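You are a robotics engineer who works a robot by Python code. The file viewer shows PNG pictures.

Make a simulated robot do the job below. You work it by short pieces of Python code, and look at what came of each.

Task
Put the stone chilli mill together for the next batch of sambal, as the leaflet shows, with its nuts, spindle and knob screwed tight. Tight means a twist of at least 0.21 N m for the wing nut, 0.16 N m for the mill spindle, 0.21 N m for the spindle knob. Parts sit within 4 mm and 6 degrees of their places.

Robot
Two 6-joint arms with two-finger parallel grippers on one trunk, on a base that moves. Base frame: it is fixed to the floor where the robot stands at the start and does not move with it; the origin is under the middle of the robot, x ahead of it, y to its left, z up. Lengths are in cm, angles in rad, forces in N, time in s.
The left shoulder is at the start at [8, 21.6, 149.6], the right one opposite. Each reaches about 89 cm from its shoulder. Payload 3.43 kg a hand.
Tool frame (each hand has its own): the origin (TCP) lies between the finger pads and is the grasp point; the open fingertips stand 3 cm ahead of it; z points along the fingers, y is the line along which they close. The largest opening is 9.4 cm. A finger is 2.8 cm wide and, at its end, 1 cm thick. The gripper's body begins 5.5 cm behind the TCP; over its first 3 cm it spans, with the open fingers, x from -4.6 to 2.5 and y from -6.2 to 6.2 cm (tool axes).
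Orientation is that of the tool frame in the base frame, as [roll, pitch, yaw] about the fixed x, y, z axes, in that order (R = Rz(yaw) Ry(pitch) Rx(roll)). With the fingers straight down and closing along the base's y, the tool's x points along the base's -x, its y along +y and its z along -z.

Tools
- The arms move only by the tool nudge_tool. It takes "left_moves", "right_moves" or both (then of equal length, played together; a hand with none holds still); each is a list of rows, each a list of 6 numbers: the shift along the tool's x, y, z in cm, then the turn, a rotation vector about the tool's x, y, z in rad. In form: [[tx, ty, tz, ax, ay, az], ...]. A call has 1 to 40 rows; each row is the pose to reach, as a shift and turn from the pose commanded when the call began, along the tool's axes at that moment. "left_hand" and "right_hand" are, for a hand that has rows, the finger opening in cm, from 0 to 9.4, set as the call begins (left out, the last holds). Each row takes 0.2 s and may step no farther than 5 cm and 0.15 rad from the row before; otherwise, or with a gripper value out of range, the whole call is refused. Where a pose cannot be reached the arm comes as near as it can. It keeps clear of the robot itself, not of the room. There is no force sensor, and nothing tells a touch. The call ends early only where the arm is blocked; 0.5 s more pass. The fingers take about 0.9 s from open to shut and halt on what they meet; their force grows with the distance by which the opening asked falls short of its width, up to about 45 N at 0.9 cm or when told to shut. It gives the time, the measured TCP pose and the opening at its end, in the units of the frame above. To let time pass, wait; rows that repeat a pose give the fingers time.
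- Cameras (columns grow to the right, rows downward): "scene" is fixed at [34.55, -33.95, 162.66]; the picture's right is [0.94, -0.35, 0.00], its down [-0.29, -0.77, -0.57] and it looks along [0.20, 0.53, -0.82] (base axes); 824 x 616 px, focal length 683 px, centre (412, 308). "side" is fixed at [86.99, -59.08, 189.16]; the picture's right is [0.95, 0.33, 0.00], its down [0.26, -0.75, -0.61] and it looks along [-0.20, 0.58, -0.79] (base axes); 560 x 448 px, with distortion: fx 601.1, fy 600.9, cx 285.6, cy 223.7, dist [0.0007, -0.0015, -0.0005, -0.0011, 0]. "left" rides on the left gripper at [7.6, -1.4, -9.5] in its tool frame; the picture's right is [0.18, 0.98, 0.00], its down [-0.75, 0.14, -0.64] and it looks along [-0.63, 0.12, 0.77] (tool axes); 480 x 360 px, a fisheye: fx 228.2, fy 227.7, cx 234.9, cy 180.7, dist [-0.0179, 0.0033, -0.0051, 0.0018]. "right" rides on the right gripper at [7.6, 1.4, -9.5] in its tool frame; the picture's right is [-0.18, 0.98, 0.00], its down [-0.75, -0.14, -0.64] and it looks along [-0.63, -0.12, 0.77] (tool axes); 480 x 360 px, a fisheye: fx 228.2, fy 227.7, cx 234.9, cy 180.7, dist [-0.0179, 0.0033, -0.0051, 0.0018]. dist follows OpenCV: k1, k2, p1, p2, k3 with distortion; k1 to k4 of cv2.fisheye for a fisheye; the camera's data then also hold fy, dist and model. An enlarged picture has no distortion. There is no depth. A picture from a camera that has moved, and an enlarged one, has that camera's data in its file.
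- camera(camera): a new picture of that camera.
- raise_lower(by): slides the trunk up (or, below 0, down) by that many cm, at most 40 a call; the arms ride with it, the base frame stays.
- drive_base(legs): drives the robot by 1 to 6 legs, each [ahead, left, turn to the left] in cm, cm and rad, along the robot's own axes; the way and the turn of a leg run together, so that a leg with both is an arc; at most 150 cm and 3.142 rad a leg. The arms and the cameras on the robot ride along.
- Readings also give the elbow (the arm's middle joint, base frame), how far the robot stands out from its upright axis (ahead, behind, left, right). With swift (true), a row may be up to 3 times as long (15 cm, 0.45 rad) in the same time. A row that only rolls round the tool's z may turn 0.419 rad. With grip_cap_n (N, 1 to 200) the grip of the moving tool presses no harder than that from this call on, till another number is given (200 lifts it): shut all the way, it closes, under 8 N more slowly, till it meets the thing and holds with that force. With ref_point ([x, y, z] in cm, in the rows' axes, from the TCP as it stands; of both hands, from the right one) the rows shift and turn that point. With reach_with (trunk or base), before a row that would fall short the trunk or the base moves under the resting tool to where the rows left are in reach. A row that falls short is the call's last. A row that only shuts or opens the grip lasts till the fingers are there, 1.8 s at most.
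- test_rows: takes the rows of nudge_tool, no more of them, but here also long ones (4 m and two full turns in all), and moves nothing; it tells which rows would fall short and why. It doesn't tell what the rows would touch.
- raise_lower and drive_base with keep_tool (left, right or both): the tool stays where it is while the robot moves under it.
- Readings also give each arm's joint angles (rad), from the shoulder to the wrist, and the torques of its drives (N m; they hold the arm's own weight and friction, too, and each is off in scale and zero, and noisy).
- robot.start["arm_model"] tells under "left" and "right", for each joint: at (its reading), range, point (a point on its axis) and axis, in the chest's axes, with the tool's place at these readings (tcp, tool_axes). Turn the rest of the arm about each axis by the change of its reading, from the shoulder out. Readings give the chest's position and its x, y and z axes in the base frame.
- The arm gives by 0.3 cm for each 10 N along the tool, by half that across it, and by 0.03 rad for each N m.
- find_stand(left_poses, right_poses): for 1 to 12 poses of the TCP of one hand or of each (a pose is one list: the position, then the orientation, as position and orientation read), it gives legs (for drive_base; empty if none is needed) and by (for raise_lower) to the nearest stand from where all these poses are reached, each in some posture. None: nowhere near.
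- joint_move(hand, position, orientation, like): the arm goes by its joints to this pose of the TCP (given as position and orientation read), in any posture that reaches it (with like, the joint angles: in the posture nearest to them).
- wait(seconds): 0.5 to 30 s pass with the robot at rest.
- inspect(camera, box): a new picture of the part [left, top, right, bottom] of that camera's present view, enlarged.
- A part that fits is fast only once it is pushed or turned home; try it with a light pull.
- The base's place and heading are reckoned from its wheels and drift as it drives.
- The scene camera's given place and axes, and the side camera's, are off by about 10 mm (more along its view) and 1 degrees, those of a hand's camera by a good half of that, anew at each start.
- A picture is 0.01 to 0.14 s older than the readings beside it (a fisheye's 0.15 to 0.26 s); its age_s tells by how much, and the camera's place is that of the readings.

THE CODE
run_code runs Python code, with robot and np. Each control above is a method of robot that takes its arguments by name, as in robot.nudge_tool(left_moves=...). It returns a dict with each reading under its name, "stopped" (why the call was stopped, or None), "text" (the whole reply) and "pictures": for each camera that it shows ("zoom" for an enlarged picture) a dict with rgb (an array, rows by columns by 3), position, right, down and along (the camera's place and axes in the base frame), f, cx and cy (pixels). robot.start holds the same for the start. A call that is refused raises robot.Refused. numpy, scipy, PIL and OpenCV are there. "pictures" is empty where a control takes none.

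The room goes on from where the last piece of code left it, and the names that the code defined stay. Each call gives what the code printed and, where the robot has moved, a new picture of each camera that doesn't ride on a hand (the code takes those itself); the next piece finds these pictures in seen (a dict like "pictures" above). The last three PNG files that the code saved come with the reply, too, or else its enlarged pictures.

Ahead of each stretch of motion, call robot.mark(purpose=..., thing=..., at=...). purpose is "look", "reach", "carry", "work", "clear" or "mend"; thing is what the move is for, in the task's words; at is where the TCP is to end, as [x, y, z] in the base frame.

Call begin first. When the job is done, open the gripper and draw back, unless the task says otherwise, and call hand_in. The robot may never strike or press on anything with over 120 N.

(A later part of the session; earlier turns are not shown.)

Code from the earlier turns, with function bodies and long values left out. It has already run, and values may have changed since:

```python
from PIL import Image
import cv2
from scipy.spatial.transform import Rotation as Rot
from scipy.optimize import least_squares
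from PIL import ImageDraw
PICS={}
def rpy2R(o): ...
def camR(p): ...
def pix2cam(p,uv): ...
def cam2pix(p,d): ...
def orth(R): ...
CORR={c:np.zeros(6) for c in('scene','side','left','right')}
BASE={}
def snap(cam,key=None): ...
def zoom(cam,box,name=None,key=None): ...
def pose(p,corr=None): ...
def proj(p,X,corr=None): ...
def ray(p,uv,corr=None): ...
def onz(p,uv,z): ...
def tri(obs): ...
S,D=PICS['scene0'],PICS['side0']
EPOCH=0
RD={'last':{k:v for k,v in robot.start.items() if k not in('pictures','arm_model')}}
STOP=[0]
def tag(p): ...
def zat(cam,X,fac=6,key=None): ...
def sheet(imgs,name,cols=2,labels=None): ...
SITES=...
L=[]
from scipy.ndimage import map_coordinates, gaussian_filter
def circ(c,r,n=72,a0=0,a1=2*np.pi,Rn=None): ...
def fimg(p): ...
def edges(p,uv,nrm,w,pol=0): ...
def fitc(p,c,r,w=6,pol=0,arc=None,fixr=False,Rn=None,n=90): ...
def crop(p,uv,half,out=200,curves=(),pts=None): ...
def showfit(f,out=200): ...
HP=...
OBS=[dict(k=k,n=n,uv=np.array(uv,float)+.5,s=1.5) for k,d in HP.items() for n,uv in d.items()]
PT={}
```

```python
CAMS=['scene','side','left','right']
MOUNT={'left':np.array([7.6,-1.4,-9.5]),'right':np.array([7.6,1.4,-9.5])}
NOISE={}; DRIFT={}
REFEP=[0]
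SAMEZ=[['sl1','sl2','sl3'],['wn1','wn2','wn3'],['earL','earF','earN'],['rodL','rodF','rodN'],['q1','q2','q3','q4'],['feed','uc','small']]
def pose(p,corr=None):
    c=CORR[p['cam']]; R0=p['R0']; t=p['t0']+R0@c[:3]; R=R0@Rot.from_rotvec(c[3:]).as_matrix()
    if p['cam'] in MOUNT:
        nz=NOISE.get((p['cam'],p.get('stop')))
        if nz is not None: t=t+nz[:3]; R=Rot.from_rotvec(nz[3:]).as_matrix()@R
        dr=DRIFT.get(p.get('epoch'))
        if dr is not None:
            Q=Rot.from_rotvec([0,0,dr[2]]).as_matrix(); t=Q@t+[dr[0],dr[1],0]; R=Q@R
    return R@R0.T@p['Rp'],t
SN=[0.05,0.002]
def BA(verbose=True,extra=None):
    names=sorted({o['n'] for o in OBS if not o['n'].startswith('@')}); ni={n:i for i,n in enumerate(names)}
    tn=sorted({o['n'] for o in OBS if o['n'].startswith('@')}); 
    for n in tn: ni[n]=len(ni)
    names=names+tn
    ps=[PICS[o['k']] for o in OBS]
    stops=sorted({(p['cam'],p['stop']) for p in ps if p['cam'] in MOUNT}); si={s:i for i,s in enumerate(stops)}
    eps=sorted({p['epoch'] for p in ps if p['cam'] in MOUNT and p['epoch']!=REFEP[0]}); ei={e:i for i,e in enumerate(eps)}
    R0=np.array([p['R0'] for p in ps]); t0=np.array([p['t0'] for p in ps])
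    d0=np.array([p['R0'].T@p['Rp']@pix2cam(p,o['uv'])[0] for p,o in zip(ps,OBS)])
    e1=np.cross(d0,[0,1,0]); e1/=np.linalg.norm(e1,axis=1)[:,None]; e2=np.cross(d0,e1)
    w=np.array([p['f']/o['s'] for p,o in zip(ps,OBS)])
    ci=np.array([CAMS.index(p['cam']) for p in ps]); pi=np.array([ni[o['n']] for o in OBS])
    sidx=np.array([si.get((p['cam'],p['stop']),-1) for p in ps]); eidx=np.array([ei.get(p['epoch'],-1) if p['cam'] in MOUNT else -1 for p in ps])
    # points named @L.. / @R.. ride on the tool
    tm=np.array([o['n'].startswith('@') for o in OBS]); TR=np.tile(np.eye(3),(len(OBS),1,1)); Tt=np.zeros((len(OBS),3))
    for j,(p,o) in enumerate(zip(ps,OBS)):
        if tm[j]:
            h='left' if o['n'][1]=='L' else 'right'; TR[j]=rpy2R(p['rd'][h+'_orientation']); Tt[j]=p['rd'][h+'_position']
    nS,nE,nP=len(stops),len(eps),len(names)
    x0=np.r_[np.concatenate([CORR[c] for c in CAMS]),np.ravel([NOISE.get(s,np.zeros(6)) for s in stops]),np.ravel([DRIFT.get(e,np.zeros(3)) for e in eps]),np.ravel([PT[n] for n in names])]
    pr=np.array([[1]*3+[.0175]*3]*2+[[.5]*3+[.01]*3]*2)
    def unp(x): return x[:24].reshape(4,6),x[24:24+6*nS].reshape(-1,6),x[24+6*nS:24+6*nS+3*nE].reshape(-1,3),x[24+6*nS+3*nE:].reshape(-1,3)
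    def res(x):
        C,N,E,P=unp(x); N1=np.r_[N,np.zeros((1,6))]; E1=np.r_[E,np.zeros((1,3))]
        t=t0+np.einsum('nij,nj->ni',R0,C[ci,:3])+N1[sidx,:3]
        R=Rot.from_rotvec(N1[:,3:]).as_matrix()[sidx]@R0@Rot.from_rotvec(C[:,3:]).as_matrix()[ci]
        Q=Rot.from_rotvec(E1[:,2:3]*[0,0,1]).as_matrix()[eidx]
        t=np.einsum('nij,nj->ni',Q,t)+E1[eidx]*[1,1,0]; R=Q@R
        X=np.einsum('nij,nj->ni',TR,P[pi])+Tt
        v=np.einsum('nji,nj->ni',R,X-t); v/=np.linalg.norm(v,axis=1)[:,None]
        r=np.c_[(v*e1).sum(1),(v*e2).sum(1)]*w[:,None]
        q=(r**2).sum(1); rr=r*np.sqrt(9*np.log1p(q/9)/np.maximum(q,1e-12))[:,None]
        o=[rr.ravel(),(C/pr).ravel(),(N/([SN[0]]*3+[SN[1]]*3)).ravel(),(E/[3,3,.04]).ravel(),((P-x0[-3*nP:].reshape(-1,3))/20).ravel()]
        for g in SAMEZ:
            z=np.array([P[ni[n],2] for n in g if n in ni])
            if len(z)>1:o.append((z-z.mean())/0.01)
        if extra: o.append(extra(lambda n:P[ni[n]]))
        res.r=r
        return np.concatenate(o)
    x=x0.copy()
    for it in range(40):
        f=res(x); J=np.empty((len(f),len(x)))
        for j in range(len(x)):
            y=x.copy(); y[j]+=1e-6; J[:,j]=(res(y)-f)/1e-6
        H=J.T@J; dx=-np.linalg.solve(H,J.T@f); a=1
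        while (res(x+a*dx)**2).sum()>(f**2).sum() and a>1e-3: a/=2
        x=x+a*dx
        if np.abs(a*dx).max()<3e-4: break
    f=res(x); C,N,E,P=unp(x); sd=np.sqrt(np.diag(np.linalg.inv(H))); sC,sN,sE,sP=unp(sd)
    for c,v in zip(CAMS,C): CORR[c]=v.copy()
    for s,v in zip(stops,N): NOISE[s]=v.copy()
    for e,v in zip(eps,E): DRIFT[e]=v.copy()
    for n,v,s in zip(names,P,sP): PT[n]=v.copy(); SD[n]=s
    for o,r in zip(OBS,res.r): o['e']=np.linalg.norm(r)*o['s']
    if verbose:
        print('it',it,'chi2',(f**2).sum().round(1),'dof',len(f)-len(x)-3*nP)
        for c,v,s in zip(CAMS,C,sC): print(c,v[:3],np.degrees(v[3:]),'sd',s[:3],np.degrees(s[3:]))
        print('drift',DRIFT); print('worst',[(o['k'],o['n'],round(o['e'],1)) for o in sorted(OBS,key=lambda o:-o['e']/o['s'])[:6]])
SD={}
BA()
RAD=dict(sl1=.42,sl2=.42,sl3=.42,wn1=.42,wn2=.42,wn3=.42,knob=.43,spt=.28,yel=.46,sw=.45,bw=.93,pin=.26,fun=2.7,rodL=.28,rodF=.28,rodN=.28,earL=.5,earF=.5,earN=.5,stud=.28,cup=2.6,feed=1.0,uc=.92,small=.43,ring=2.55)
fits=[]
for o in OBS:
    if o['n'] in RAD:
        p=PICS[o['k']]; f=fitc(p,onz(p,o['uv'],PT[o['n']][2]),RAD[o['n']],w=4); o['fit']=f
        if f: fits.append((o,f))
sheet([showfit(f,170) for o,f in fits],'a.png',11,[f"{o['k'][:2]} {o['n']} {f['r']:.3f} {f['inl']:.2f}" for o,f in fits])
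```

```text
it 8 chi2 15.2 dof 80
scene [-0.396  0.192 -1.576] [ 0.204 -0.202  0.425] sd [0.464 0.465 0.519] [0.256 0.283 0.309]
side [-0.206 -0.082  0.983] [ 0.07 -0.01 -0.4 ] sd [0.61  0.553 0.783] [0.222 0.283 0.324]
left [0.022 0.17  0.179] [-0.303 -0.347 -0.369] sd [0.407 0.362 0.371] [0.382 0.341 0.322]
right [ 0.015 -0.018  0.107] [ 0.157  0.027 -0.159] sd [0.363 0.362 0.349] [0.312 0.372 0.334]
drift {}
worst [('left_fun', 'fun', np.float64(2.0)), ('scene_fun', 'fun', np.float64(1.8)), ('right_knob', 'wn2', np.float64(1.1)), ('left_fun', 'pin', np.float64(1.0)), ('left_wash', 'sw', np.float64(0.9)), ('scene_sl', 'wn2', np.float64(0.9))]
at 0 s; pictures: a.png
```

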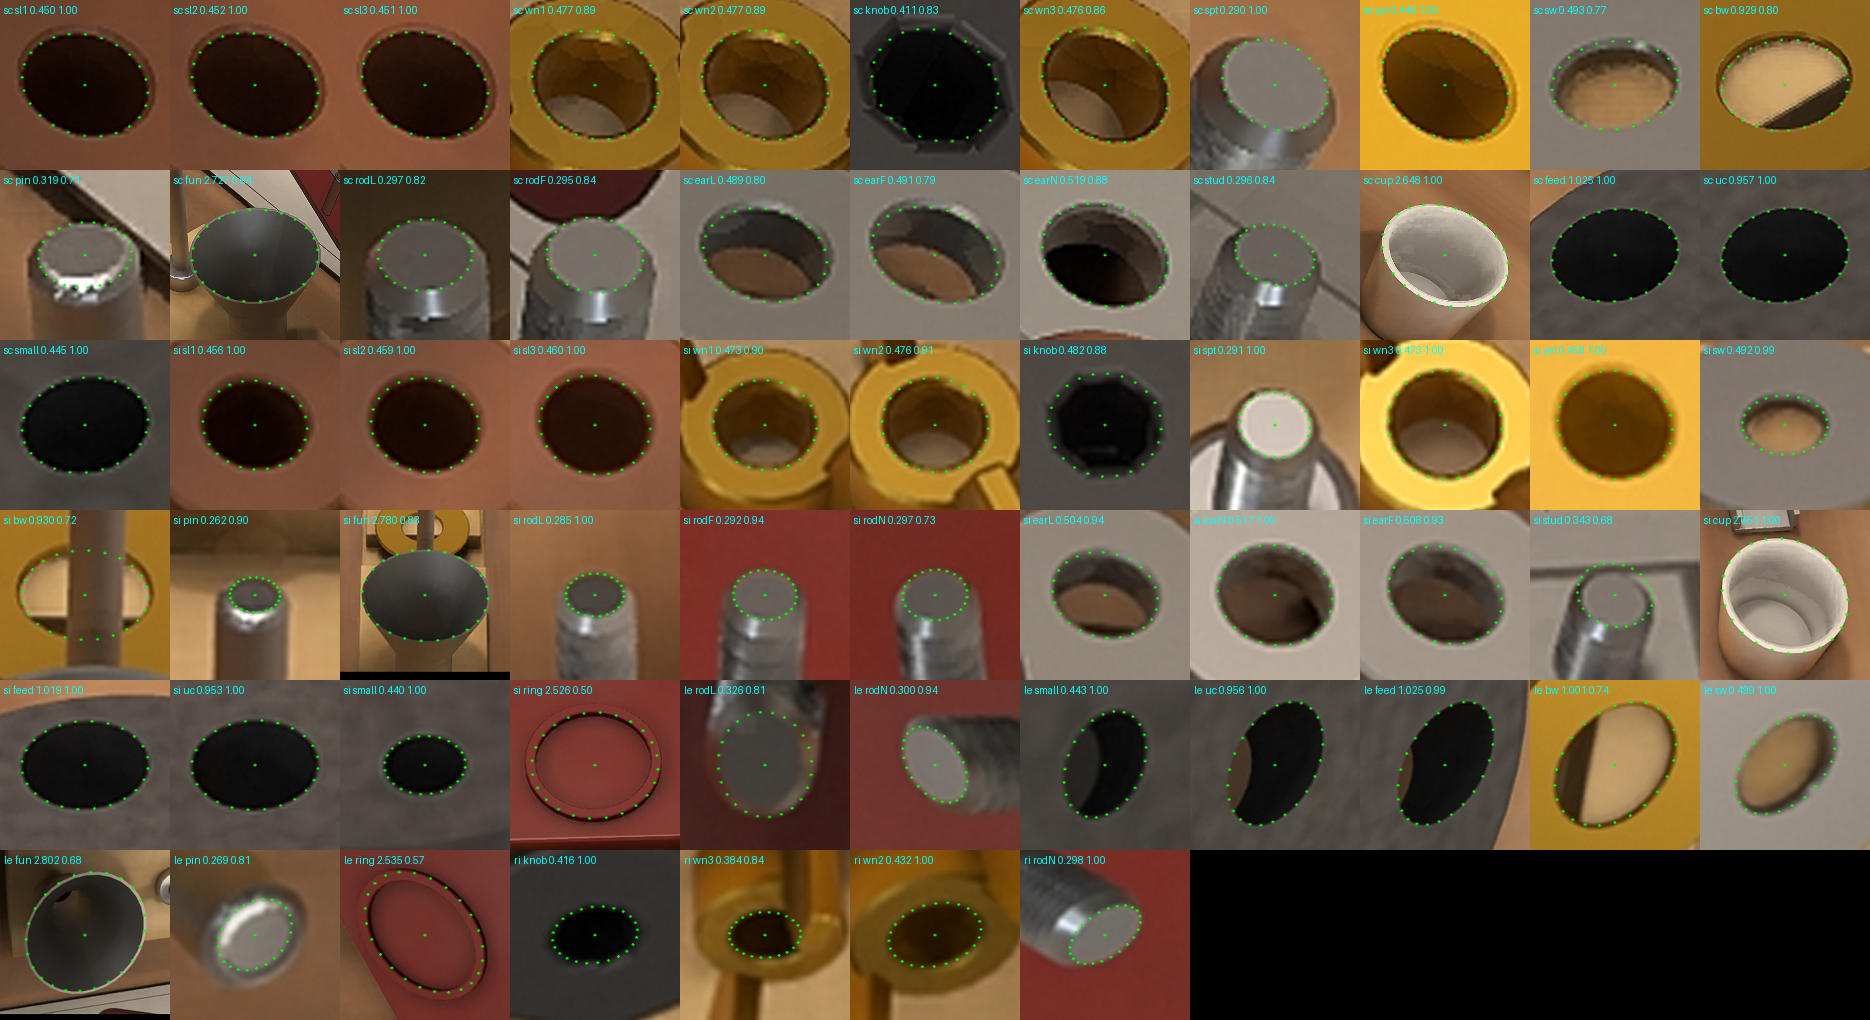

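```python
for o in OBS:
    f=o.get('fit')
    if f and f['inl']>0.85: o['uv']=f['uv']; o['s']=0.4 if f['inl']>.95 else 0.7
    else: o['s']=1.0
BA()
TH=np.radians(21.85); RT=Rot.from_euler('z',TH).as_matrix()
def UV(X): return np.array(X)@RT
def XY(u): return RT@np.array(u,float)
for n in PT: print(n,PT[n],'UV',UV(PT[n]))
def zon(p,uv,c,r=0):
    """height and radial offset where the pixel's ray meets the near side of a vertical cylinder of radius r round c"""
    t,d=ray(p,np.array(uv)+.5); d=d[0]; h=np.linalg.norm(d[:2]); e=d[:2]/h; w=np.array(c[:2])-t[:2]; s=w@e; off=w[0]*e[1]-w[1]*e[0]
    s-=np.sqrt(max(r*r-off*off,0)); return t[2]+d[2]*s/h
P=PICS
def rr(k,uv,n,z=None): 
    X=onz(P[k],np.array(uv)+.5,PT[n][2] if z is None else z); return np.linalg.norm(X[:2]-PT[n][:2])
print('sleeve r',rr('scene_sl',(310,131),'sl1'),rr('scene_sl',(403,140),'sl1'),'bottom z',zon(P['scene_sl'],(290,346),PT['sl1'],1.03))
print('yel r',rr('scene_yel',(675,340),'yel'),'bottom',zon(P['scene_yel'],(520,502),PT['yel'],1.3))
print('ls r',[np.linalg.norm(onz(P['scene_ls'],uv,PT['q1'][2]-.15)[:2]-(PT['q1']+PT['q3'])[:2]/2) for uv in[(173,265),(400,46),(685,330),(450,539)]],'bottom',zon(P['scene_ls'],(400,574),(PT['q1']+PT['q3'])/2,5.3))
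print('us r',[rr('scene_us',uv,'uc',PT['uc'][2]-.15) for uv in[(214,295),(607,250),(400,431)]],'bottom',zon(P['scene_us'],(425,503),PT['uc'],5.3))
print('square',[np.linalg.norm(PT[a]-PT[b]) for a,b in[('q1','q2'),('q2','q3'),('q3','q4'),('q4','q1')]])
print('rods',[np.linalg.norm(PT[a]-PT[b]) for a,b in[('rodL','rodF'),('rodF','rodN'),('rodN','rodL')]])
print('ears',[np.linalg.norm(PT[a]-PT[b]) for a,b in[('earL','earF'),('earF','earN'),('earN','earL')]])
print('rod base',zon(P['scene_rodL'],(415,440),PT['rodL'],.38),'thread end',zon(P['scene_rodL'],(406,236),PT['rodL'],.38))
print('cup bottom',zon(P['scene_cup'],(370,430),PT['cup'],2.3))
print('spindle: bottom',zon(P['scene_yel'],(322,341),PT['spt'],.88),'ring',zon(P['scene_yel'],(333,315),PT['spt'],.88),'shoulder',zon(P['scene_yel'],(382,250),PT['spt'],.88))
print('pin collar top',zon(P['scene_fun'],(389,277),PT['pin'],.68),'bottom',zon(P['scene_fun'],(391,292),PT['pin'],.68))
```

```text
it 4 chi2 26.6 dof 80
scene [-0.567  0.18  -1.585] [ 0.224 -0.107  0.409] sd [0.403 0.373 0.51 ] [0.155 0.222 0.275]
side [-0.247 -0.145  0.989] [ 0.067 -0.002 -0.449] sd [0.538 0.422 0.772] [0.123 0.23  0.279]
left [0.026 0.183 0.159] [-0.263 -0.386 -0.349] sd [0.395 0.345 0.354] [0.273 0.265 0.274]
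right [-0.004  0.006  0.168] [ 0.148  0.086 -0.144] sd [0.341 0.347 0.335] [0.213 0.293 0.279]
drift {}
worst [('left_fun', 'fun', np.float64(2.9)), ('right_knob', 'wn3', np.float64(1.2)), ('scene_fun', 'fun', np.float64(0.7)), ('scene_knob', 'knob', np.float64(1.0)), ('side_wash', 'pin', np.float64(0.7)), ('left_ring', 'ring', np.float64(0.9))]
bw [53.736 47.868 78.734] UV [67.691 24.43  78.734]
cup [93.096 -1.306 81.544] UV [ 85.922 -35.861  81.544]
earF [96.591 12.121 79.   ] UV [ 94.163 -24.699  79.   ]
earL [84.382 21.349 79.   ] UV [ 86.266 -11.589  79.   ]
earN [82.483  6.157 79.   ] UV [ 78.849 -24.984  79.   ]
feed [40.676 45.945 80.193] UV [54.853 27.506 80.193]
fun [57.239 37.316 85.465] UV [67.015 13.332 85.465]
knob [74.655 -6.347 79.756] UV [ 66.929 -33.676  79.756]
pin [55.473 42.739 87.418] UV [67.395 19.023 87.418]
q1 [ 64.604 -11.215  79.712] UV [ 55.789 -34.453  79.712]
q2 [ 65.445 -13.8    79.71 ] UV [ 55.607 -37.166  79.71 ]
q3 [ 62.829 -14.655  79.711] UV [ 52.861 -36.985  79.711]
q4 [ 61.997 -12.059  79.712] UV [ 53.055 -34.267  79.712]
ring [61.256  8.992 78.202] UV [ 60.202 -14.452  78.202]
rodF [65.929 18.066 87.898] UV [67.916 -7.769 87.898]
rodL [54.    27.65  87.899] UV [60.412  5.566 87.899]
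rodN [51.671 12.49  87.898] UV [52.607 -7.638 87.898]
sl1 [75.978  5.987 85.507] UV [ 72.748 -22.721  85.507]
sl2 [77.868  1.451 85.509] UV [ 72.814 -27.634  85.509]
sl3 [79.764 -3.081 85.507] UV [ 72.887 -32.546  85.507]
small [44.51  39.524 80.194] UV [56.022 20.119 80.194]
spt [81.66  -7.616 84.1  ] UV [ 72.959 -37.461  84.1  ]
stud [87.841 13.245 80.519] UV [ 86.46  -20.399  80.519]
sw [51.317 54.319 78.769] UV [67.847 31.318 78.769]
uc [42.492 42.903 80.193] UV [55.407 24.006 80.193]
wn1 [69.744  3.756 78.774] UV [ 66.132 -22.471  78.774]
wn2 [72.471 -0.05  78.775] UV [ 67.246 -27.018  78.775]
wn3 [ 79.013 -12.971  78.774] UV [ 68.509 -41.446  78.774]
yel [ 83.552 -12.149  83.956] UV [ 73.028 -42.372  83.956]
sleeve r 1.064065178790056 1.0575052718994304 bottom z 77.8267893745049
yel r 1.2916758674596027 bottom 77.97738388973558
ls r [np.float64(5.413269745855796), np.float64(5.369435931418111), np.float64(5.332507667630429), np.float64(5.416622844630048)] bottom 76.59412149412177
us r [np.float64(5.342645231760473), np.float64(5.393400252457446), np.float64(5.548532807774017)] bottom 76.67688055886568
square [np.float64(2.718840157401203), np.float64(2.7517337387547043), np.float64(2.72568767014933), np.float64(2.740516445055981)]
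rods [np.float64(15.30182319817079), np.float64(15.30938133435643), np.float64(15.338432584616559)]
ears [np.float64(15.304566671641412), np.float64(15.316805133470638), np.float64(15.310884759438883)]
rod base 78.04346137805987 thread end 86.34599214188788
cup bottom 77.24252095278734
spindle: bottom 77.84095047877264 ring 79.05515374583725 shoulder 82.35887718444764
pin collar top 79.79681160800357 bottom 79.19335072563568
at 0 s; pictures: none, as the robot has not moved
```

```python
for h in MOUNT:
    rd=RD['last']; print(h,rpy2R(rd[h+'_orientation']).T@(BASE[h]['t0']-rd[h+'_position']), rpy2R(rd[h+'_orientation']).T@BASE[h]['R0'])
# base anchors
for z in (20,25,30): print(z,[onz(D,uv,z)[:2].round(1).tolist() for uv in[(161,316),(92,391),(62,271),(125,296),(172,305)]])
L1,L2=36.36,31.96
def hrange(r):
    hmax=np.sqrt(max((L1+L2-.8)**2-r*r,0)); s=(r-L2*np.cos(.30))/L1
    hmin=L1*np.sqrt(max(1-s*s,0))-L2*np.sin(.30) if s<1 else -10
    return hmin,hmax
def zint(h,U,V,z,U0,V0,hd=0):
    sh=np.array([U0,V0])+Rot.from_euler('z',hd).as_matrix()[:2,:2]@[8,21.6 if h=='left' else -21.6]
    r=np.hypot(U-sh[0],V-sh[1]); a,b=hrange(r); return z+20.5+a,min(z+20.5+b,150.7),r
KP=[('cup','right',85.9,-35.9,81.5),('cup up','right',80,-33,92),('ring','right',60.2,-14.5,82.5),('sl1','right',72.8,-22.7,85),('sl3','right',72.9,-32.5,85),('overN','right',52.6,-7.6,98),('rodL','right',60.4,5.6,85),('rodF','right',67.9,-7.8,85),('tray','right',86.5,-20.4,80.5),('tray over','right',60.3,-3.3,93),('wn3','right',68.5,-41.4,81),('lsR','right',54.3,-41.8,81.5),('lsL','left',54.3,-29.6,81.5),('stone over R','right',60.3,-9.4,98.5),('stone over L','left',60.3,2.8,98.5),('usR','right',55.4,18,81),('usL','left',55.4,30,81),('sw','left',67.8,31.3,81.5),('yel over','right',60.3,-7,104),('fun over','left',60.3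,0,100)]
for U0,V0,hd in[(19,0,0),(22,0,0),(22,-4,0),(20,-3,.1)]:
    print(U0,V0,hd)
    print('  ',[(k[0],)+tuple(int(round(v)) for v in zint(*k[1:],U0,V0,hd)) for k in KP])
```

```text
left [ 7.573 -1.324 -9.358] [[ 0.183 -0.754 -0.631]
 [ 0.983  0.141  0.118]
 [ 0.    -0.642  0.767]]
right [ 7.747  1.668 -9.419] [[-0.187 -0.752 -0.632]
 [ 0.982 -0.143 -0.12 ]
 [ 0.    -0.643  0.766]]
20 [[19.4, 16.0], [11.7, -12.8], [-19.1, 20.2], [5.2, 18.7], [20.9, 20.8]]
25 [[21.4, 13.8], [13.9, -14.2], [-16.0, 17.9], [7.6, 16.4], [22.9, 18.4]]
30 [[23.4, 11.6], [16.1, -15.5], [-12.9, 15.6], [10.0, 14.1], [24.8, 16.1]]
19 0 0
   [('cup', 113, 132, 61), ('cup up', 131, 151, 54), ('ring', 130, 151, 34), ('sl1', 129, 151, 46), ('sl3', 128, 151, 47), ('overN', 145, 151, 29), ('rodL', 130, 151, 43), ('rodF', 130, 151, 43), ('tray', 114, 133, 60), ('tray over', 140, 151, 38), ('wn3', 125, 151, 46), ('lsR', 129, 151, 34), ('lsL', 116, 137, 58), ('stone over R', 146, 151, 35), ('stone over L', 145, 151, 38), ('usR', 124, 148, 49), ('usL', 128, 151, 30), ('sw', 127, 151, 42), ('yel over', 151, 151, 36), ('fun over', 146, 151, 40)]
22 0 0
   [('cup', 117, 137, 58), ('cup up', 133, 151, 51), ('ring', 130, 151, 31), ('sl1', 130, 151, 43), ('sl3', 130, 151, 44), ('overN', 145, 151, 27), ('rodL', 131, 151, 41), ('rodF', 131, 151, 40), ('tray', 117, 138, 57), ('tray over', 140, 151, 35), ('wn3', 126, 151, 43), ('lsR', 129, 151, 32), ('lsL', 118, 139, 57), ('stone over R', 146, 151, 33), ('stone over L', 146, 151, 36), ('usR', 124, 150, 47), ('usL', 128, 151, 27), ('sw', 128, 151, 39), ('yel over', 151, 151, 34), ('fun over', 147, 151, 37)]
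22 -4 0
   [('cup', 118, 138, 57), ('cup up', 133, 151, 51), ('ring', 130, 151, 32), ('sl1', 130, 151, 43), ('sl3', 130, 151, 43), ('overN', 145, 151, 29), ('rodL', 130, 151, 44), ('rodF', 131, 151, 42), ('tray', 117, 138, 57), ('tray over', 140, 151, 38), ('wn3', 127, 151, 42), ('lsR', 129, 151, 29), ('lsL', 121, 144, 53), ('stone over R', 146, 151, 34), ('stone over L', 146, 151, 34), ('usR', 122, 146, 50), ('usL', 128, 151, 28), ('sw', 128, 151, 40), ('yel over', 151, 151, 36), ('fun over', 147, 151, 35)]
20 -3 0.1
   [('cup', 117, 138, 57), ('cup up', 133, 151, 51), ('ring', 130, 151, 31), ('sl1', 130, 151, 43), ('sl3', 130, 151, 44), ('overN', 145, 151, 28), ('rodL', 131, 151, 42), ('rodF', 131, 151, 41), ('tray', 117, 138, 56), ('tray over', 140, 151, 36), ('wn3', 126, 151, 42), ('lsR', 129, 151, 30), ('lsL', 118, 139, 57), ('stone over R', 146, 151, 33), ('stone over L', 145, 151, 38), ('usR', 124, 148, 49), ('usL', 128, 151, 31), ('sw', 126, 151, 44), ('yel over', 151, 151, 34), ('fun over', 146, 151, 40)]
at 0 s; pictures: none, as the robot has not moved
```

```python
zr=tag(zoom('right',[120,0,460,200])); zs=tag(zoom('side',[0,0,240,448]))
print(tri([(zr,(92,137)),(D,(92.4,393))]),tri([(zr,(181,147)),(D,(161,318))]),tri([(zr,(192,59)),(D,(125,296))]))
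print('legs',UV(onz(zr,(243,190),0)),UV(onz(zr,(268,168),0)),UV(onz(zr,(118,275),0)))
z1=tag(zoom('left',[60,0,330,120])); z2=tag(zoom('right',[200,0,400,100]))
sheet([zs,zr,z1,z2],'a.png',2)
```

```text
(array([ 16.393, -15.49 ,  28.756]), array([0.444, 0.444])) (array([23.727, 11.643, 29.362]), array([0.447, 0.447])) (array([ 9.541, 14.492, 29.107]), array([0.08, 0.08]))
legs [53.702 31.344  0.   ] [52.03  42.001  0.   ] [ 53.085 -40.83    0.   ]
at 0 s; pictures: a.png
```

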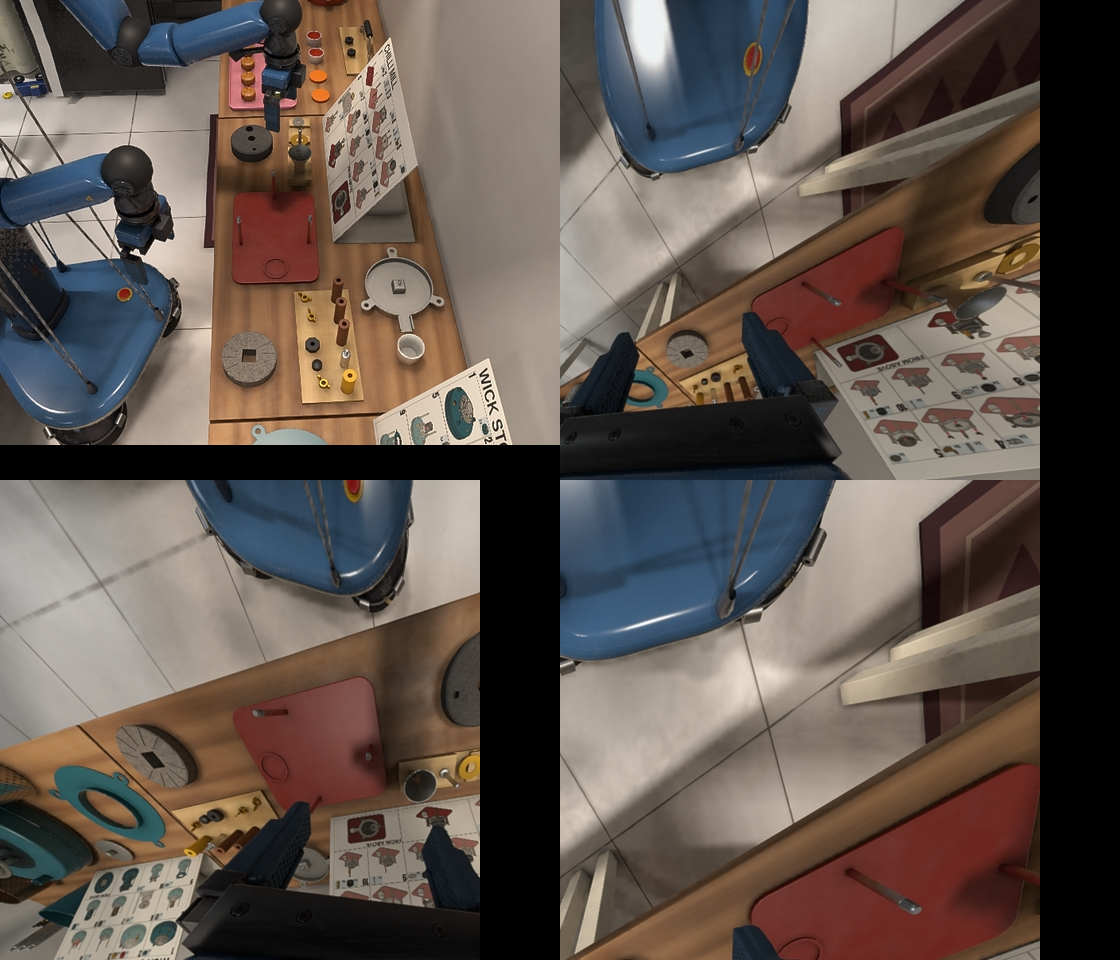

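```python
def tcp(h,rd=None):
    rd=rd or RD['last']; return np.array(rd[h+'_position'],float),rpy2R(rd[h+'_orientation'])
def toolpt(h,x,rd=None):
    t,R=tcp(h,rd); return t+np.atleast_2d(x)@R.T
L=[]
for h in('left','right'):
    for s in(-1,1): L.append(zat(h,toolpt(h,[0,4.9*s,1.8])[0],6,key=f'{h}_f{s}'))
sheet(L,'a.png',4,[p['key'] for p in L])
L=[zat('scene',toolpt(h,[0,0,-1])[0],5,key='scene_f'+h) for h in('left','right')]+[zat('side',toolpt(h,[0,0,-1])[0],5,key='side_f'+h) for h in('left','right')]
def draw(p,curves,col=(0,255,0),line=True,k=1,im=None):
    if im is None: im=cv2.resize(p['rgb'],None,fx=k,fy=k,interpolation=cv2.INTER_CUBIC) if k!=1 else p['rgb'].copy()
    for X in curves:
        q=np.round((proj(p,X)*k-.5)*16).clip(-1e6,1e6).astype(np.int32)
        if line and len(q)>1: cv2.polylines(im,[q],False,col,1,cv2.LINE_AA,4)
        else:
            for u in q: cv2.circle(im,(int(u[0]),int(u[1])),14,col,-1,cv2.LINE_AA,4)
    return im
def fingers(h,rd=None):
    rd=rd or RD['last']; w=rd[h+'_gripper_width']/2; o=[]
    for s in(-1,1):
        for y in (w,w+1): o.append(toolpt(h,[[-1.4,s*y,0],[-1.4,s*y,3],[1.4,s*y,3],[1.4,s*y,0]],rd))
    return o
sheet([draw(p,fingers(p['key'].split('_f')[1])) for p in L],'b.png',2)
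sheet([draw(PICS[f'{h}_f{s}'],fingers(h)) for h in('left','right') for s in(-1,1)],'c.png',4)
```

```text
at 0 s; pictures: a.png, b.png, c.png
```

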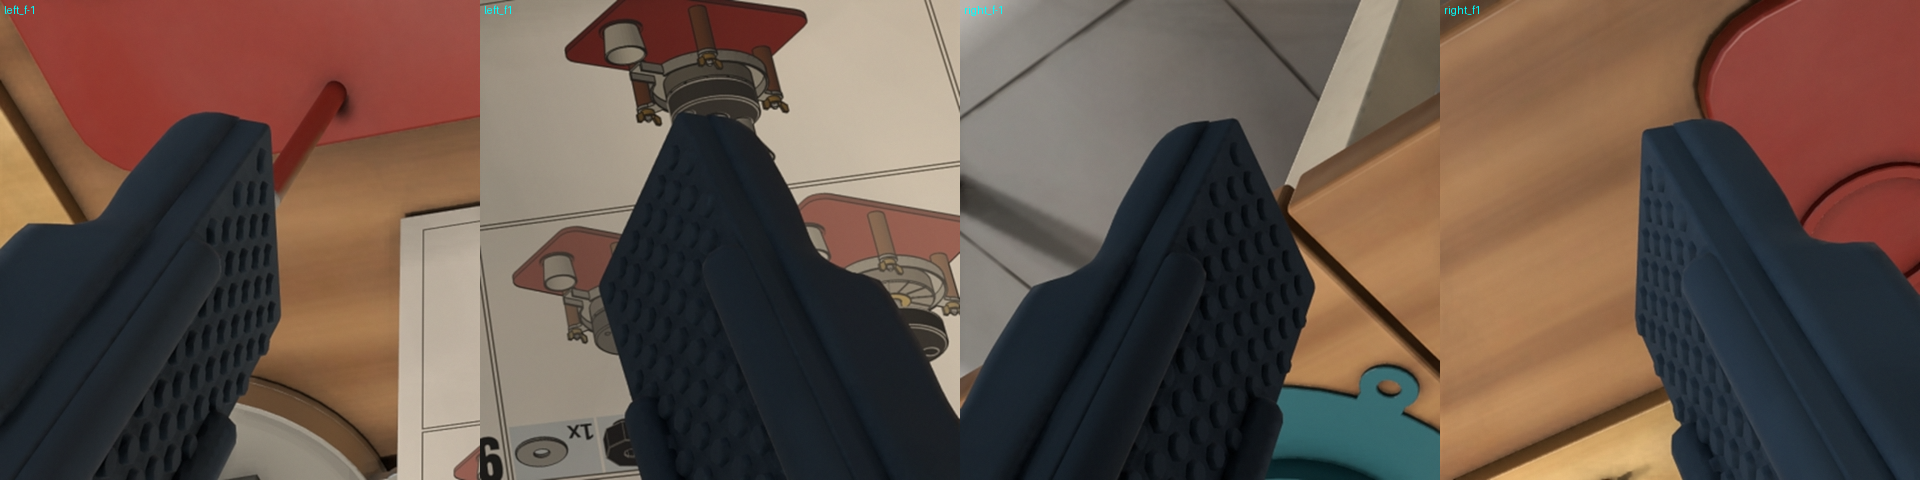

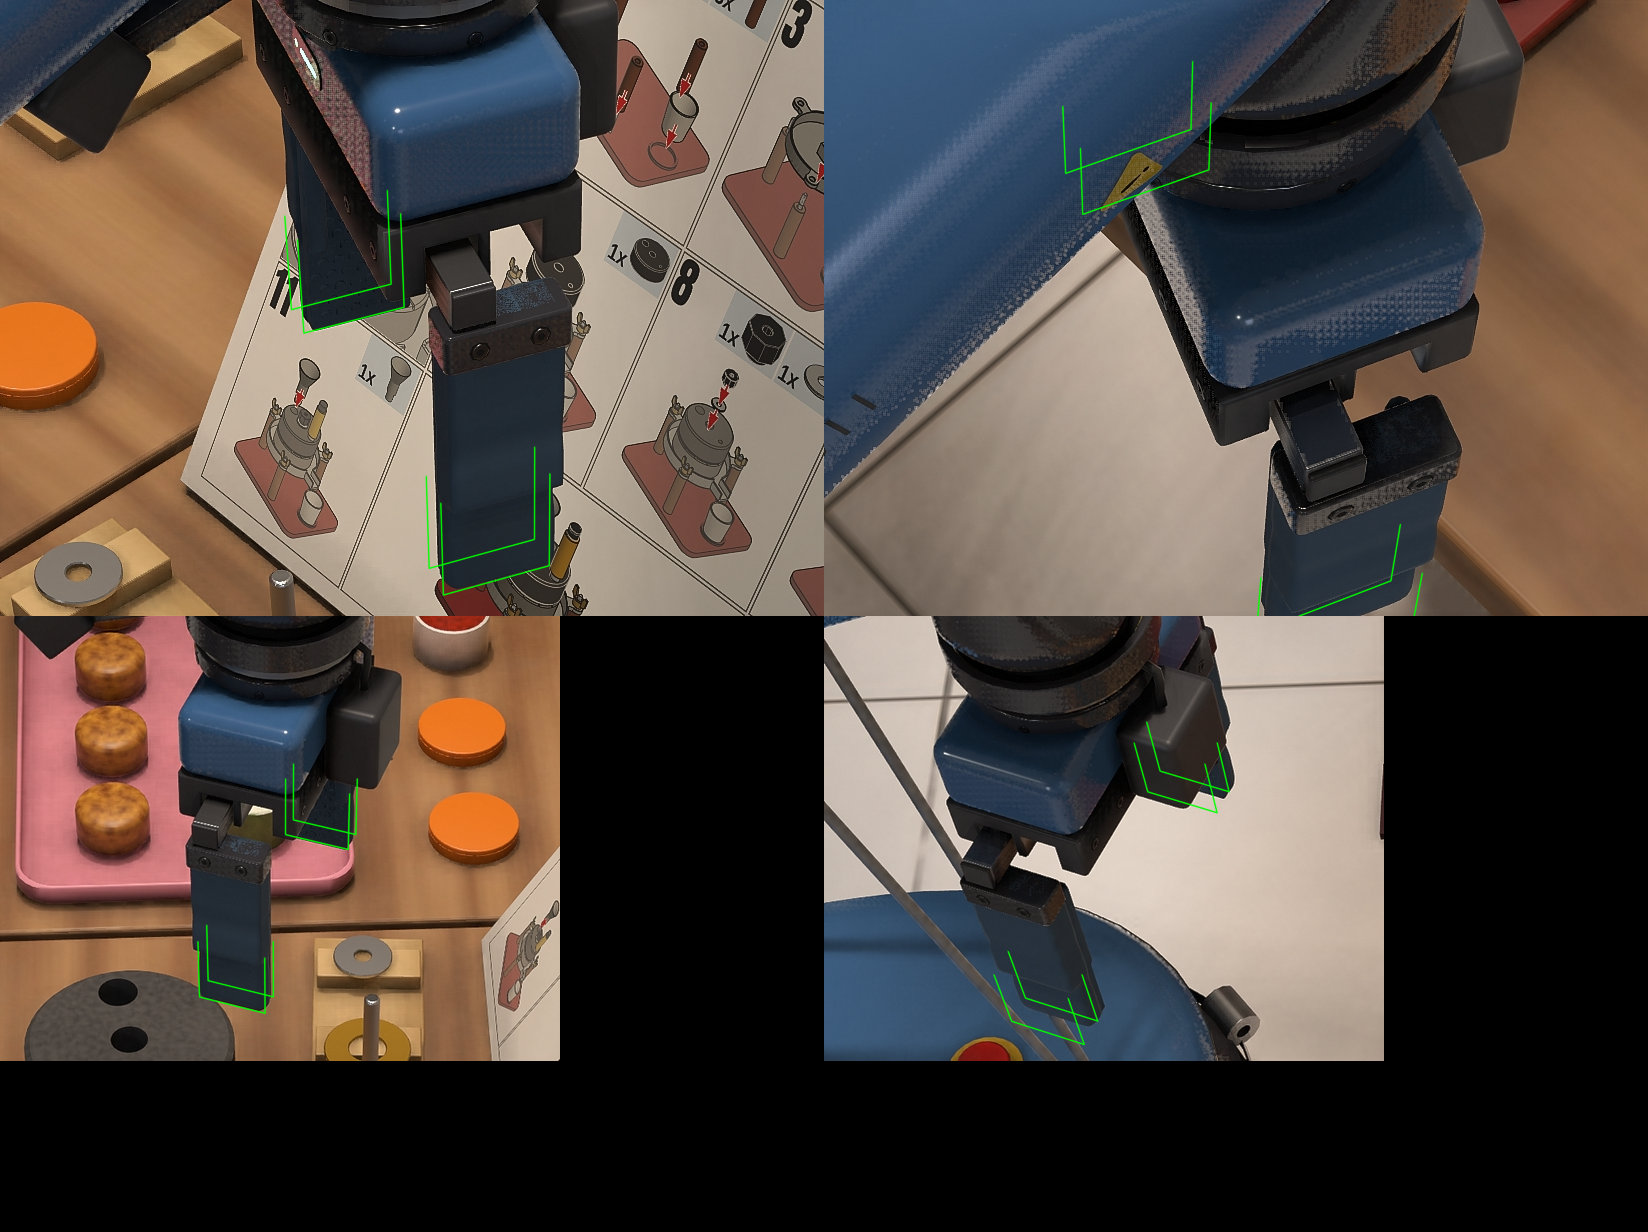

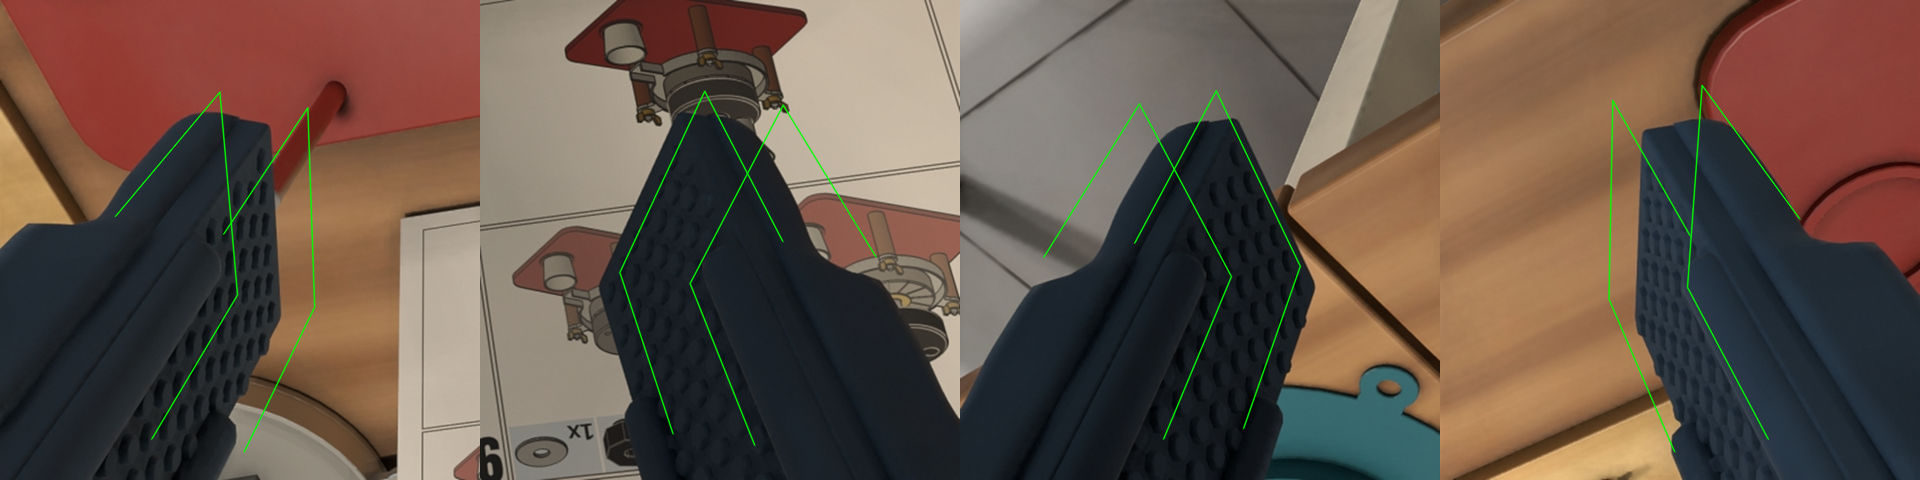

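```python
def mkM(s):
    ps=np.radians(10.66)*s; t=np.radians(40)
    al=np.array([-np.sin(t)*np.cos(ps),np.sin(t)*np.sin(ps),np.cos(t)]); ri=np.array([np.sin(ps),np.cos(ps),0]); return np.c_[ri,np.cross(al,ri),al]
MR={'left':mkM(1),'right':mkM(-1)}
HS={}   # (hand,stop)->(t,R,epoch) as read
def readpose(h,rd,pc=None):
    t,R=tcp(h,rd)
    if pc is not None:
        R2=orth(camR(pc))@MR[h].T; t2=np.array(pc['position'])-R2@MOUNT[h]
        return (t+t2)/2,orth(R+R2),t2-t,Rot.from_matrix(R2@R.T).as_rotvec()
    return t,R,None,None
for h in MOUNT:
    t,R,dt,dr=readpose(h,RD['last'],BASE[h]); HS[(h,0)]=(t,R,0); print(h,dt,dr*1000)
def hand(h,s=None):
    s=STOP[0] if s is None else s
    t,R,e=HS[(h,s)]; nz=NOISE.get((h,s),np.zeros(6)); t=t+nz[:3]; R=Rot.from_rotvec(nz[3:]).as_matrix()@R
    dr=DRIFT.get(e) if e!=REFEP[0] else None
    if dr is not None:
        Q=Rot.from_rotvec([0,0,dr[2]]).as_matrix(); t=Q@t+[dr[0],dr[1],0]; R=Q@R
    return t,R
def pose(p,corr=None):
    c=CORR[p['cam']]; dR=Rot.from_rotvec(c[3:]).as_matrix(); h=p['cam']
    if h in MOUNT:
        t,R=hand(h,p['stop']); return R@MR[h]@dR,t+R@(MOUNT[h]+MR[h]@c[:3])
    return p['R0']@dR,p['t0']+p['R0']@c[:3]
def toolpt(h,x,s=None):
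    t,R=hand(h,s); return t+np.array(x,float)@R.T
def intool(h,X,s=None):
    t,R=hand(h,s); return (np.array(X,float)-t)@R
def fingers(h,s=None,w=None):
    w=(w if w is not None else RD['last'][h+'_gripper_width'])/2; o=[]
    for sg in(-1,1):
        for y in (w,w+1): o.append(toolpt(h,[[-1.4,sg*y,0],[-1.4,sg*y,3],[1.4,sg*y,3],[1.4,sg*y,0]],s))
    return o
PRIOR={}
SN=[0.06,0.0015]
def BA(verbose=True,extra=None):
    names=sorted({o['n'] for o in OBS}); ni={n:i for i,n in enumerate(names)}
    ps=[PICS[o['k']] for o in OBS]
    oh=[({'L':'left','R':'right'}[o['n'][1]] if o['n'][0]=='@' else None) for o in OBS]
    stops=sorted({(p['cam'],p['stop']) for p in ps if p['cam'] in MOUNT}|{(h,p['stop']) for p,h in zip(ps,oh) if h}); si={s:i for i,s in enumerate(stops)}
    eps=sorted({HS[s][2] for s in stops}-{REFEP[0]}); ei={e:i for i,e in enumerate(eps)}
    Ht=np.array([HS[s][0] for s in stops]); HR=np.array([HS[s][1] for s in stops]); He=np.array([ei.get(HS[s][2],-1) for s in stops])
    R0=np.array([MR[p['cam']] if p['cam'] in MOUNT else p['R0'] for p in ps]); t0=np.array([MOUNT[p['cam']] if p['cam'] in MOUNT else p['t0'] for p in ps])
    d0=np.array([pix2cam(p,o['uv'])[0] for p,o in zip(ps,OBS)])
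    e1=np.cross(d0,[0,1,0]); e1/=np.linalg.norm(e1,axis=1)[:,None]; e2=np.cross(d0,e1)
    w=np.array([p['f']/d[2]**1.5/o['s'] for p,o,d in zip(ps,OBS,d0)])
    ci=np.array([CAMS.index(p['cam']) for p in ps]); pi=np.array([ni[o['n']] for o in OBS])
    sc=np.array([si.get((p['cam'],p['stop']),-1) for p in ps]); sp=np.array([si[(h,p['stop'])] if h else -1 for p,h in zip(ps,oh)])
    nS,nE,nP=len(stops),len(eps),len(names)
    x0=np.r_[np.concatenate([CORR[c] for c in CAMS]),np.ravel([NOISE.get(s,np.zeros(6)) for s in stops]),np.ravel([DRIFT.get(e,np.zeros(3)) for e in eps]),np.ravel([PT[n] for n in names])]
    pr=np.array([[1.2]*3+[.0175]*3,[1.2]*3+[.0175]*3]+[[.5]*3+[.01]*3]*2)
    P0=np.array([PRIOR[n][0] if n in PRIOR else PT[n] for n in names]); Ps=np.array([np.ones(3)*PRIOR[n][1] if n in PRIOR else np.ones(3)*20 for n in names])
    SZ=[[ni[n] for n in g if n in ni] for g in SAMEZ]; SZ=[g for g in SZ if len(g)>1]
    def unp(x): return x[:24].reshape(4,6),x[24:24+6*nS].reshape(-1,6),x[24+6*nS:24+6*nS+3*nE].reshape(-1,3),x[24+6*nS+3*nE:].reshape(-1,3)
    mv=lambda A,b:np.einsum('nij,nj->ni',A,b)
    def res(x):
        C,N,E,P=unp(x); E1=np.r_[E,np.zeros((1,3))]
        Q=Rot.from_rotvec(E1[:,2:3]*[0,0,1]).as_matrix()[He]
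        ht=np.r_[mv(Q,Ht+N[:,:3])+E1[He]*[1,1,0],np.zeros((1,3))]; hR=np.r_[Q@Rot.from_rotvec(N[:,3:]).as_matrix()@HR,np.eye(3)[None]]
        t=ht[sc]+mv(hR[sc],t0+mv(R0,C[ci,:3])); R=hR[sc]@R0@Rot.from_rotvec(C[:,3:]).as_matrix()[ci]
        X=mv(hR[sp],P[pi])+ht[sp]
        v=np.einsum('nji,nj->ni',R,X-t); v/=np.linalg.norm(v,axis=1)[:,None]
        r=np.c_[(v*e1).sum(1),(v*e2).sum(1)]*w[:,None]
        q=(r**2).sum(1); rr=r*np.sqrt(9*np.log1p(q/9)/np.maximum(q,1e-12))[:,None] if res.rob else r
        o=[rr.ravel(),(C/pr).ravel(),(N/([SN[0]]*3+[SN[1]]*3)).ravel(),(E/[3,3,.04]).ravel(),((P-P0)/Ps).ravel()]
        for g in SZ: z=P[g,2]; o.append((z-z.mean())/0.01)
        if extra: o.append(extra(lambda n:P[ni[n]]))
        res.r=r
        return np.concatenate(o)
    x=x0.copy()
    for it in range(30):
        res.rob=it>=2
        f=res(x); J=np.empty((len(f),len(x)))
        for j in range(len(x)):
            y=x.copy(); y[j]+=1e-6; J[:,j]=(res(y)-f)/1e-6
        H=J.T@J; dx=-np.linalg.solve(H,J.T@f); a=1
        while (res(x+a*dx)**2).sum()>(f**2).sum() and a>1e-3: a/=2
        x=x+a*dx
        if it>2 and np.abs(a*dx).max()<5e-4: break
    f=res(x); C,N,E,P=unp(x); sd=np.sqrt(np.diag(np.linalg.inv(H))); sC,sN,sE,sP=unp(sd)
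    for c,v in zip(CAMS,C): CORR[c]=v.copy()
    for s,v in zip(stops,N): NOISE[s]=v.copy()
    for e,v in zip(eps,E): DRIFT[e]=v.copy()
    for n,v,s in zip(names,P,sP): PT[n]=v.copy(); SD[n]=s
    for o,r in zip(OBS,res.r): o['e']=float(np.linalg.norm(r)*o['s'])
    if verbose:
        print('it',it,'chi2',(f**2).sum().round(1),'nobs',len(OBS))
        for c,v,s in zip(CAMS,C,sC): print(c,v[:3],np.degrees(v[3:]),'sd',s[:3],np.degrees(s[3:]))
        print('drift',DRIFT); print('worst',[(o['k'],o['n'],round(o['e'],1)) for o in sorted(OBS,key=lambda o:-o['e']/o['s'])[:6]])
NOISE.clear()
for k,hh,sg,a,b in[('left_f-1','L',-1,(270,125),(280,320)),('left_f1','L',1,(200,114),(121,285)),('right_f-1','R',-1,(279,121),(354,285)),('right_f1','R',1,(203,131),(197,327))]:
    for sx,uv in((1,a),(-1,b)):
        n=f'@{hh}pad{sg}{sx}'; PT[n]=np.array([1.35*sx,4.73*sg,2.97]); PRIOR[n]=(PT[n].copy(),0.05); OBS.append(dict(k=k,n=n,uv=np.array(uv)+.5,s=1.5))
BA()
for n in PT:
    if n[0]=='@' or n[:3]=='rod': print(n,PT[n],SD[n])
print(NOISE)
```

```text
left [ 0.016  0.059 -0.153] [-0.564  1.381 -1.529]
right [-0.145  0.249 -0.076] [-0.567 -0.565 -1.815]
it 7 chi2 38.2 nobs 82
scene [-0.685  0.392 -2.126] [ 0.182 -0.141  0.452] sd [0.257 0.227 0.255] [0.131 0.161 0.145]
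side [-0.126  0.129  0.054] [ 0.067 -0.038 -0.392] sd [0.349 0.28  0.398] [0.113 0.159 0.154]
left [ 0.432 -0.079  0.456] [-0.125 -0.438 -0.306] sd [0.057 0.059 0.076] [0.217 0.184 0.144]
right [-0.067 -0.501  0.196] [ 0.203  0.021 -0.176] sd [0.063 0.055 0.075] [0.181 0.202 0.149]
drift {}
worst [('left_fun', 'fun', 3.7), ('scene_fun', 'fun', 0.8), ('right_knob', 'wn3', 1.2), ('left_ring', 'ring', 1.1), ('side_wash', 'pin', 0.7), ('scene_knob', 'knob', 1.0)]
rodF [65.975 18.274 87.228] [0.118 0.084 0.122]
rodL [53.902 27.992 87.228] [0.097 0.082 0.122]
rodN [51.541 12.647 87.228] [0.082 0.077 0.122]
@Lpad-11 [ 1.364 -4.737  2.975] [0.035 0.037 0.046]
@Lpad-1-1 [-1.355 -4.745  2.962] [0.038 0.036 0.044]
@Lpad11 [1.332 4.735 2.959] [0.037 0.038 0.045]
@Lpad1-1 [-1.33  4.74  2.98] [0.038 0.038 0.044]
@Rpad-11 [ 1.34  -4.706  2.977] [0.037 0.039 0.045]
@Rpad-1-1 [-1.313 -4.741  2.993] [0.039 0.038 0.043]
@Rpad11 [1.357 4.722 2.976] [0.035 0.038 0.045]
@Rpad1-1 [-1.399  4.729  2.933] [0.038 0.036 0.043]
{('left', 0): array([-0.015, -0.003,  0.   , -0.   , -0.   , -0.   ]), ('right', 0): array([ 0.018,  0.006, -0.004,  0.   , -0.   , -0.   ])}
at 0 s; pictures: none, as the robot has not moved
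```

```python
LOG=[]
def upd(r):
    RD['last']={k:v for k,v in r.items() if k not in('pictures','text')}; STOP[0]+=1; LOG.append(RD['last'])
    if r.get('stopped'): print('STOPPED:',r['stopped'])
    for h in MOUNT:
        t,R,_,_=readpose(h,RD['last']); HS[(h,STOP[0])]=(t,R,EPOCH)
    return r
def look(cam,key=None):
    p=tag(snap(cam,key))
    if cam in MOUNT:
        t,R,dt,dr=readpose(cam,RD['last'],p); HS[(cam,STOP[0])]=(t,R,EPOCH); p['dt']=dt; p['dr']=dr
    return p
robot.mark(purpose='reach',thing='cup',at=[66.2,12.4,102.8])
r=robot.drive_base(legs=[[21.3,1.05,0.381]]); EPOCH=1; upd(r); print(r['text'])
L=[look(c) for c in CAMS]
for p in L[2:]: print(p['dt'],p['dr']*1000)
sheet([cv2.resize(p['rgb'],None,fx=2,fy=2,interpolation=cv2.INTER_CUBIC) for p in L[2:]],'a.png',2)
```

```text
clock: 2.5
left_position: [61.9, 52.29, 107.18]
left_orientation: [3.141, -0.002, -2.769]
left_gripper_width: 9.42
left_joint angles: [0.159, 0.407, 0.0, 1.604, 0.0, -2.011, -0.159]
left_joint torques: [-0.99, 15.26, -0.26, 7.34, 0.09, 0.03, -0.15]
left_elbow: [35.39, 36.87, 117.69]
right_position: [66.37, 12.08, 102.76]
right_orientation: [3.141, -0.004, -2.77]
right_gripper_width: 9.4
right_joint angles: [-0.302, 0.124, 0.0, 1.855, 0.0, -1.981, 0.3]
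right_joint torques: [-0.06, 10.05, -0.05, 7.22, 0.0, -0.17, 0.1]
right_elbow: [42.2, -6.99, 113.57]
trunk travel left (down, up): [-82.7, 1.3]
robot x, y, heading: [20.6, 5.02, 0.37]
stands out: [60.2, 40.6, 35.6, 35.6]
chest position: [20.94, 5.19, 149.58]
chest axes: [[0.9314, 0.364, -0.0019], [-0.364, 0.9314, -0.0003], [0.0017, 0.0009, 1.0]]
[0.014 0.197 0.059] [-2.455  1.023 -1.232]
[ 0.077  0.076 -0.306] [-1.264 -0.901  2.833]
at 2 s; pictures: scene, side, a.png
```

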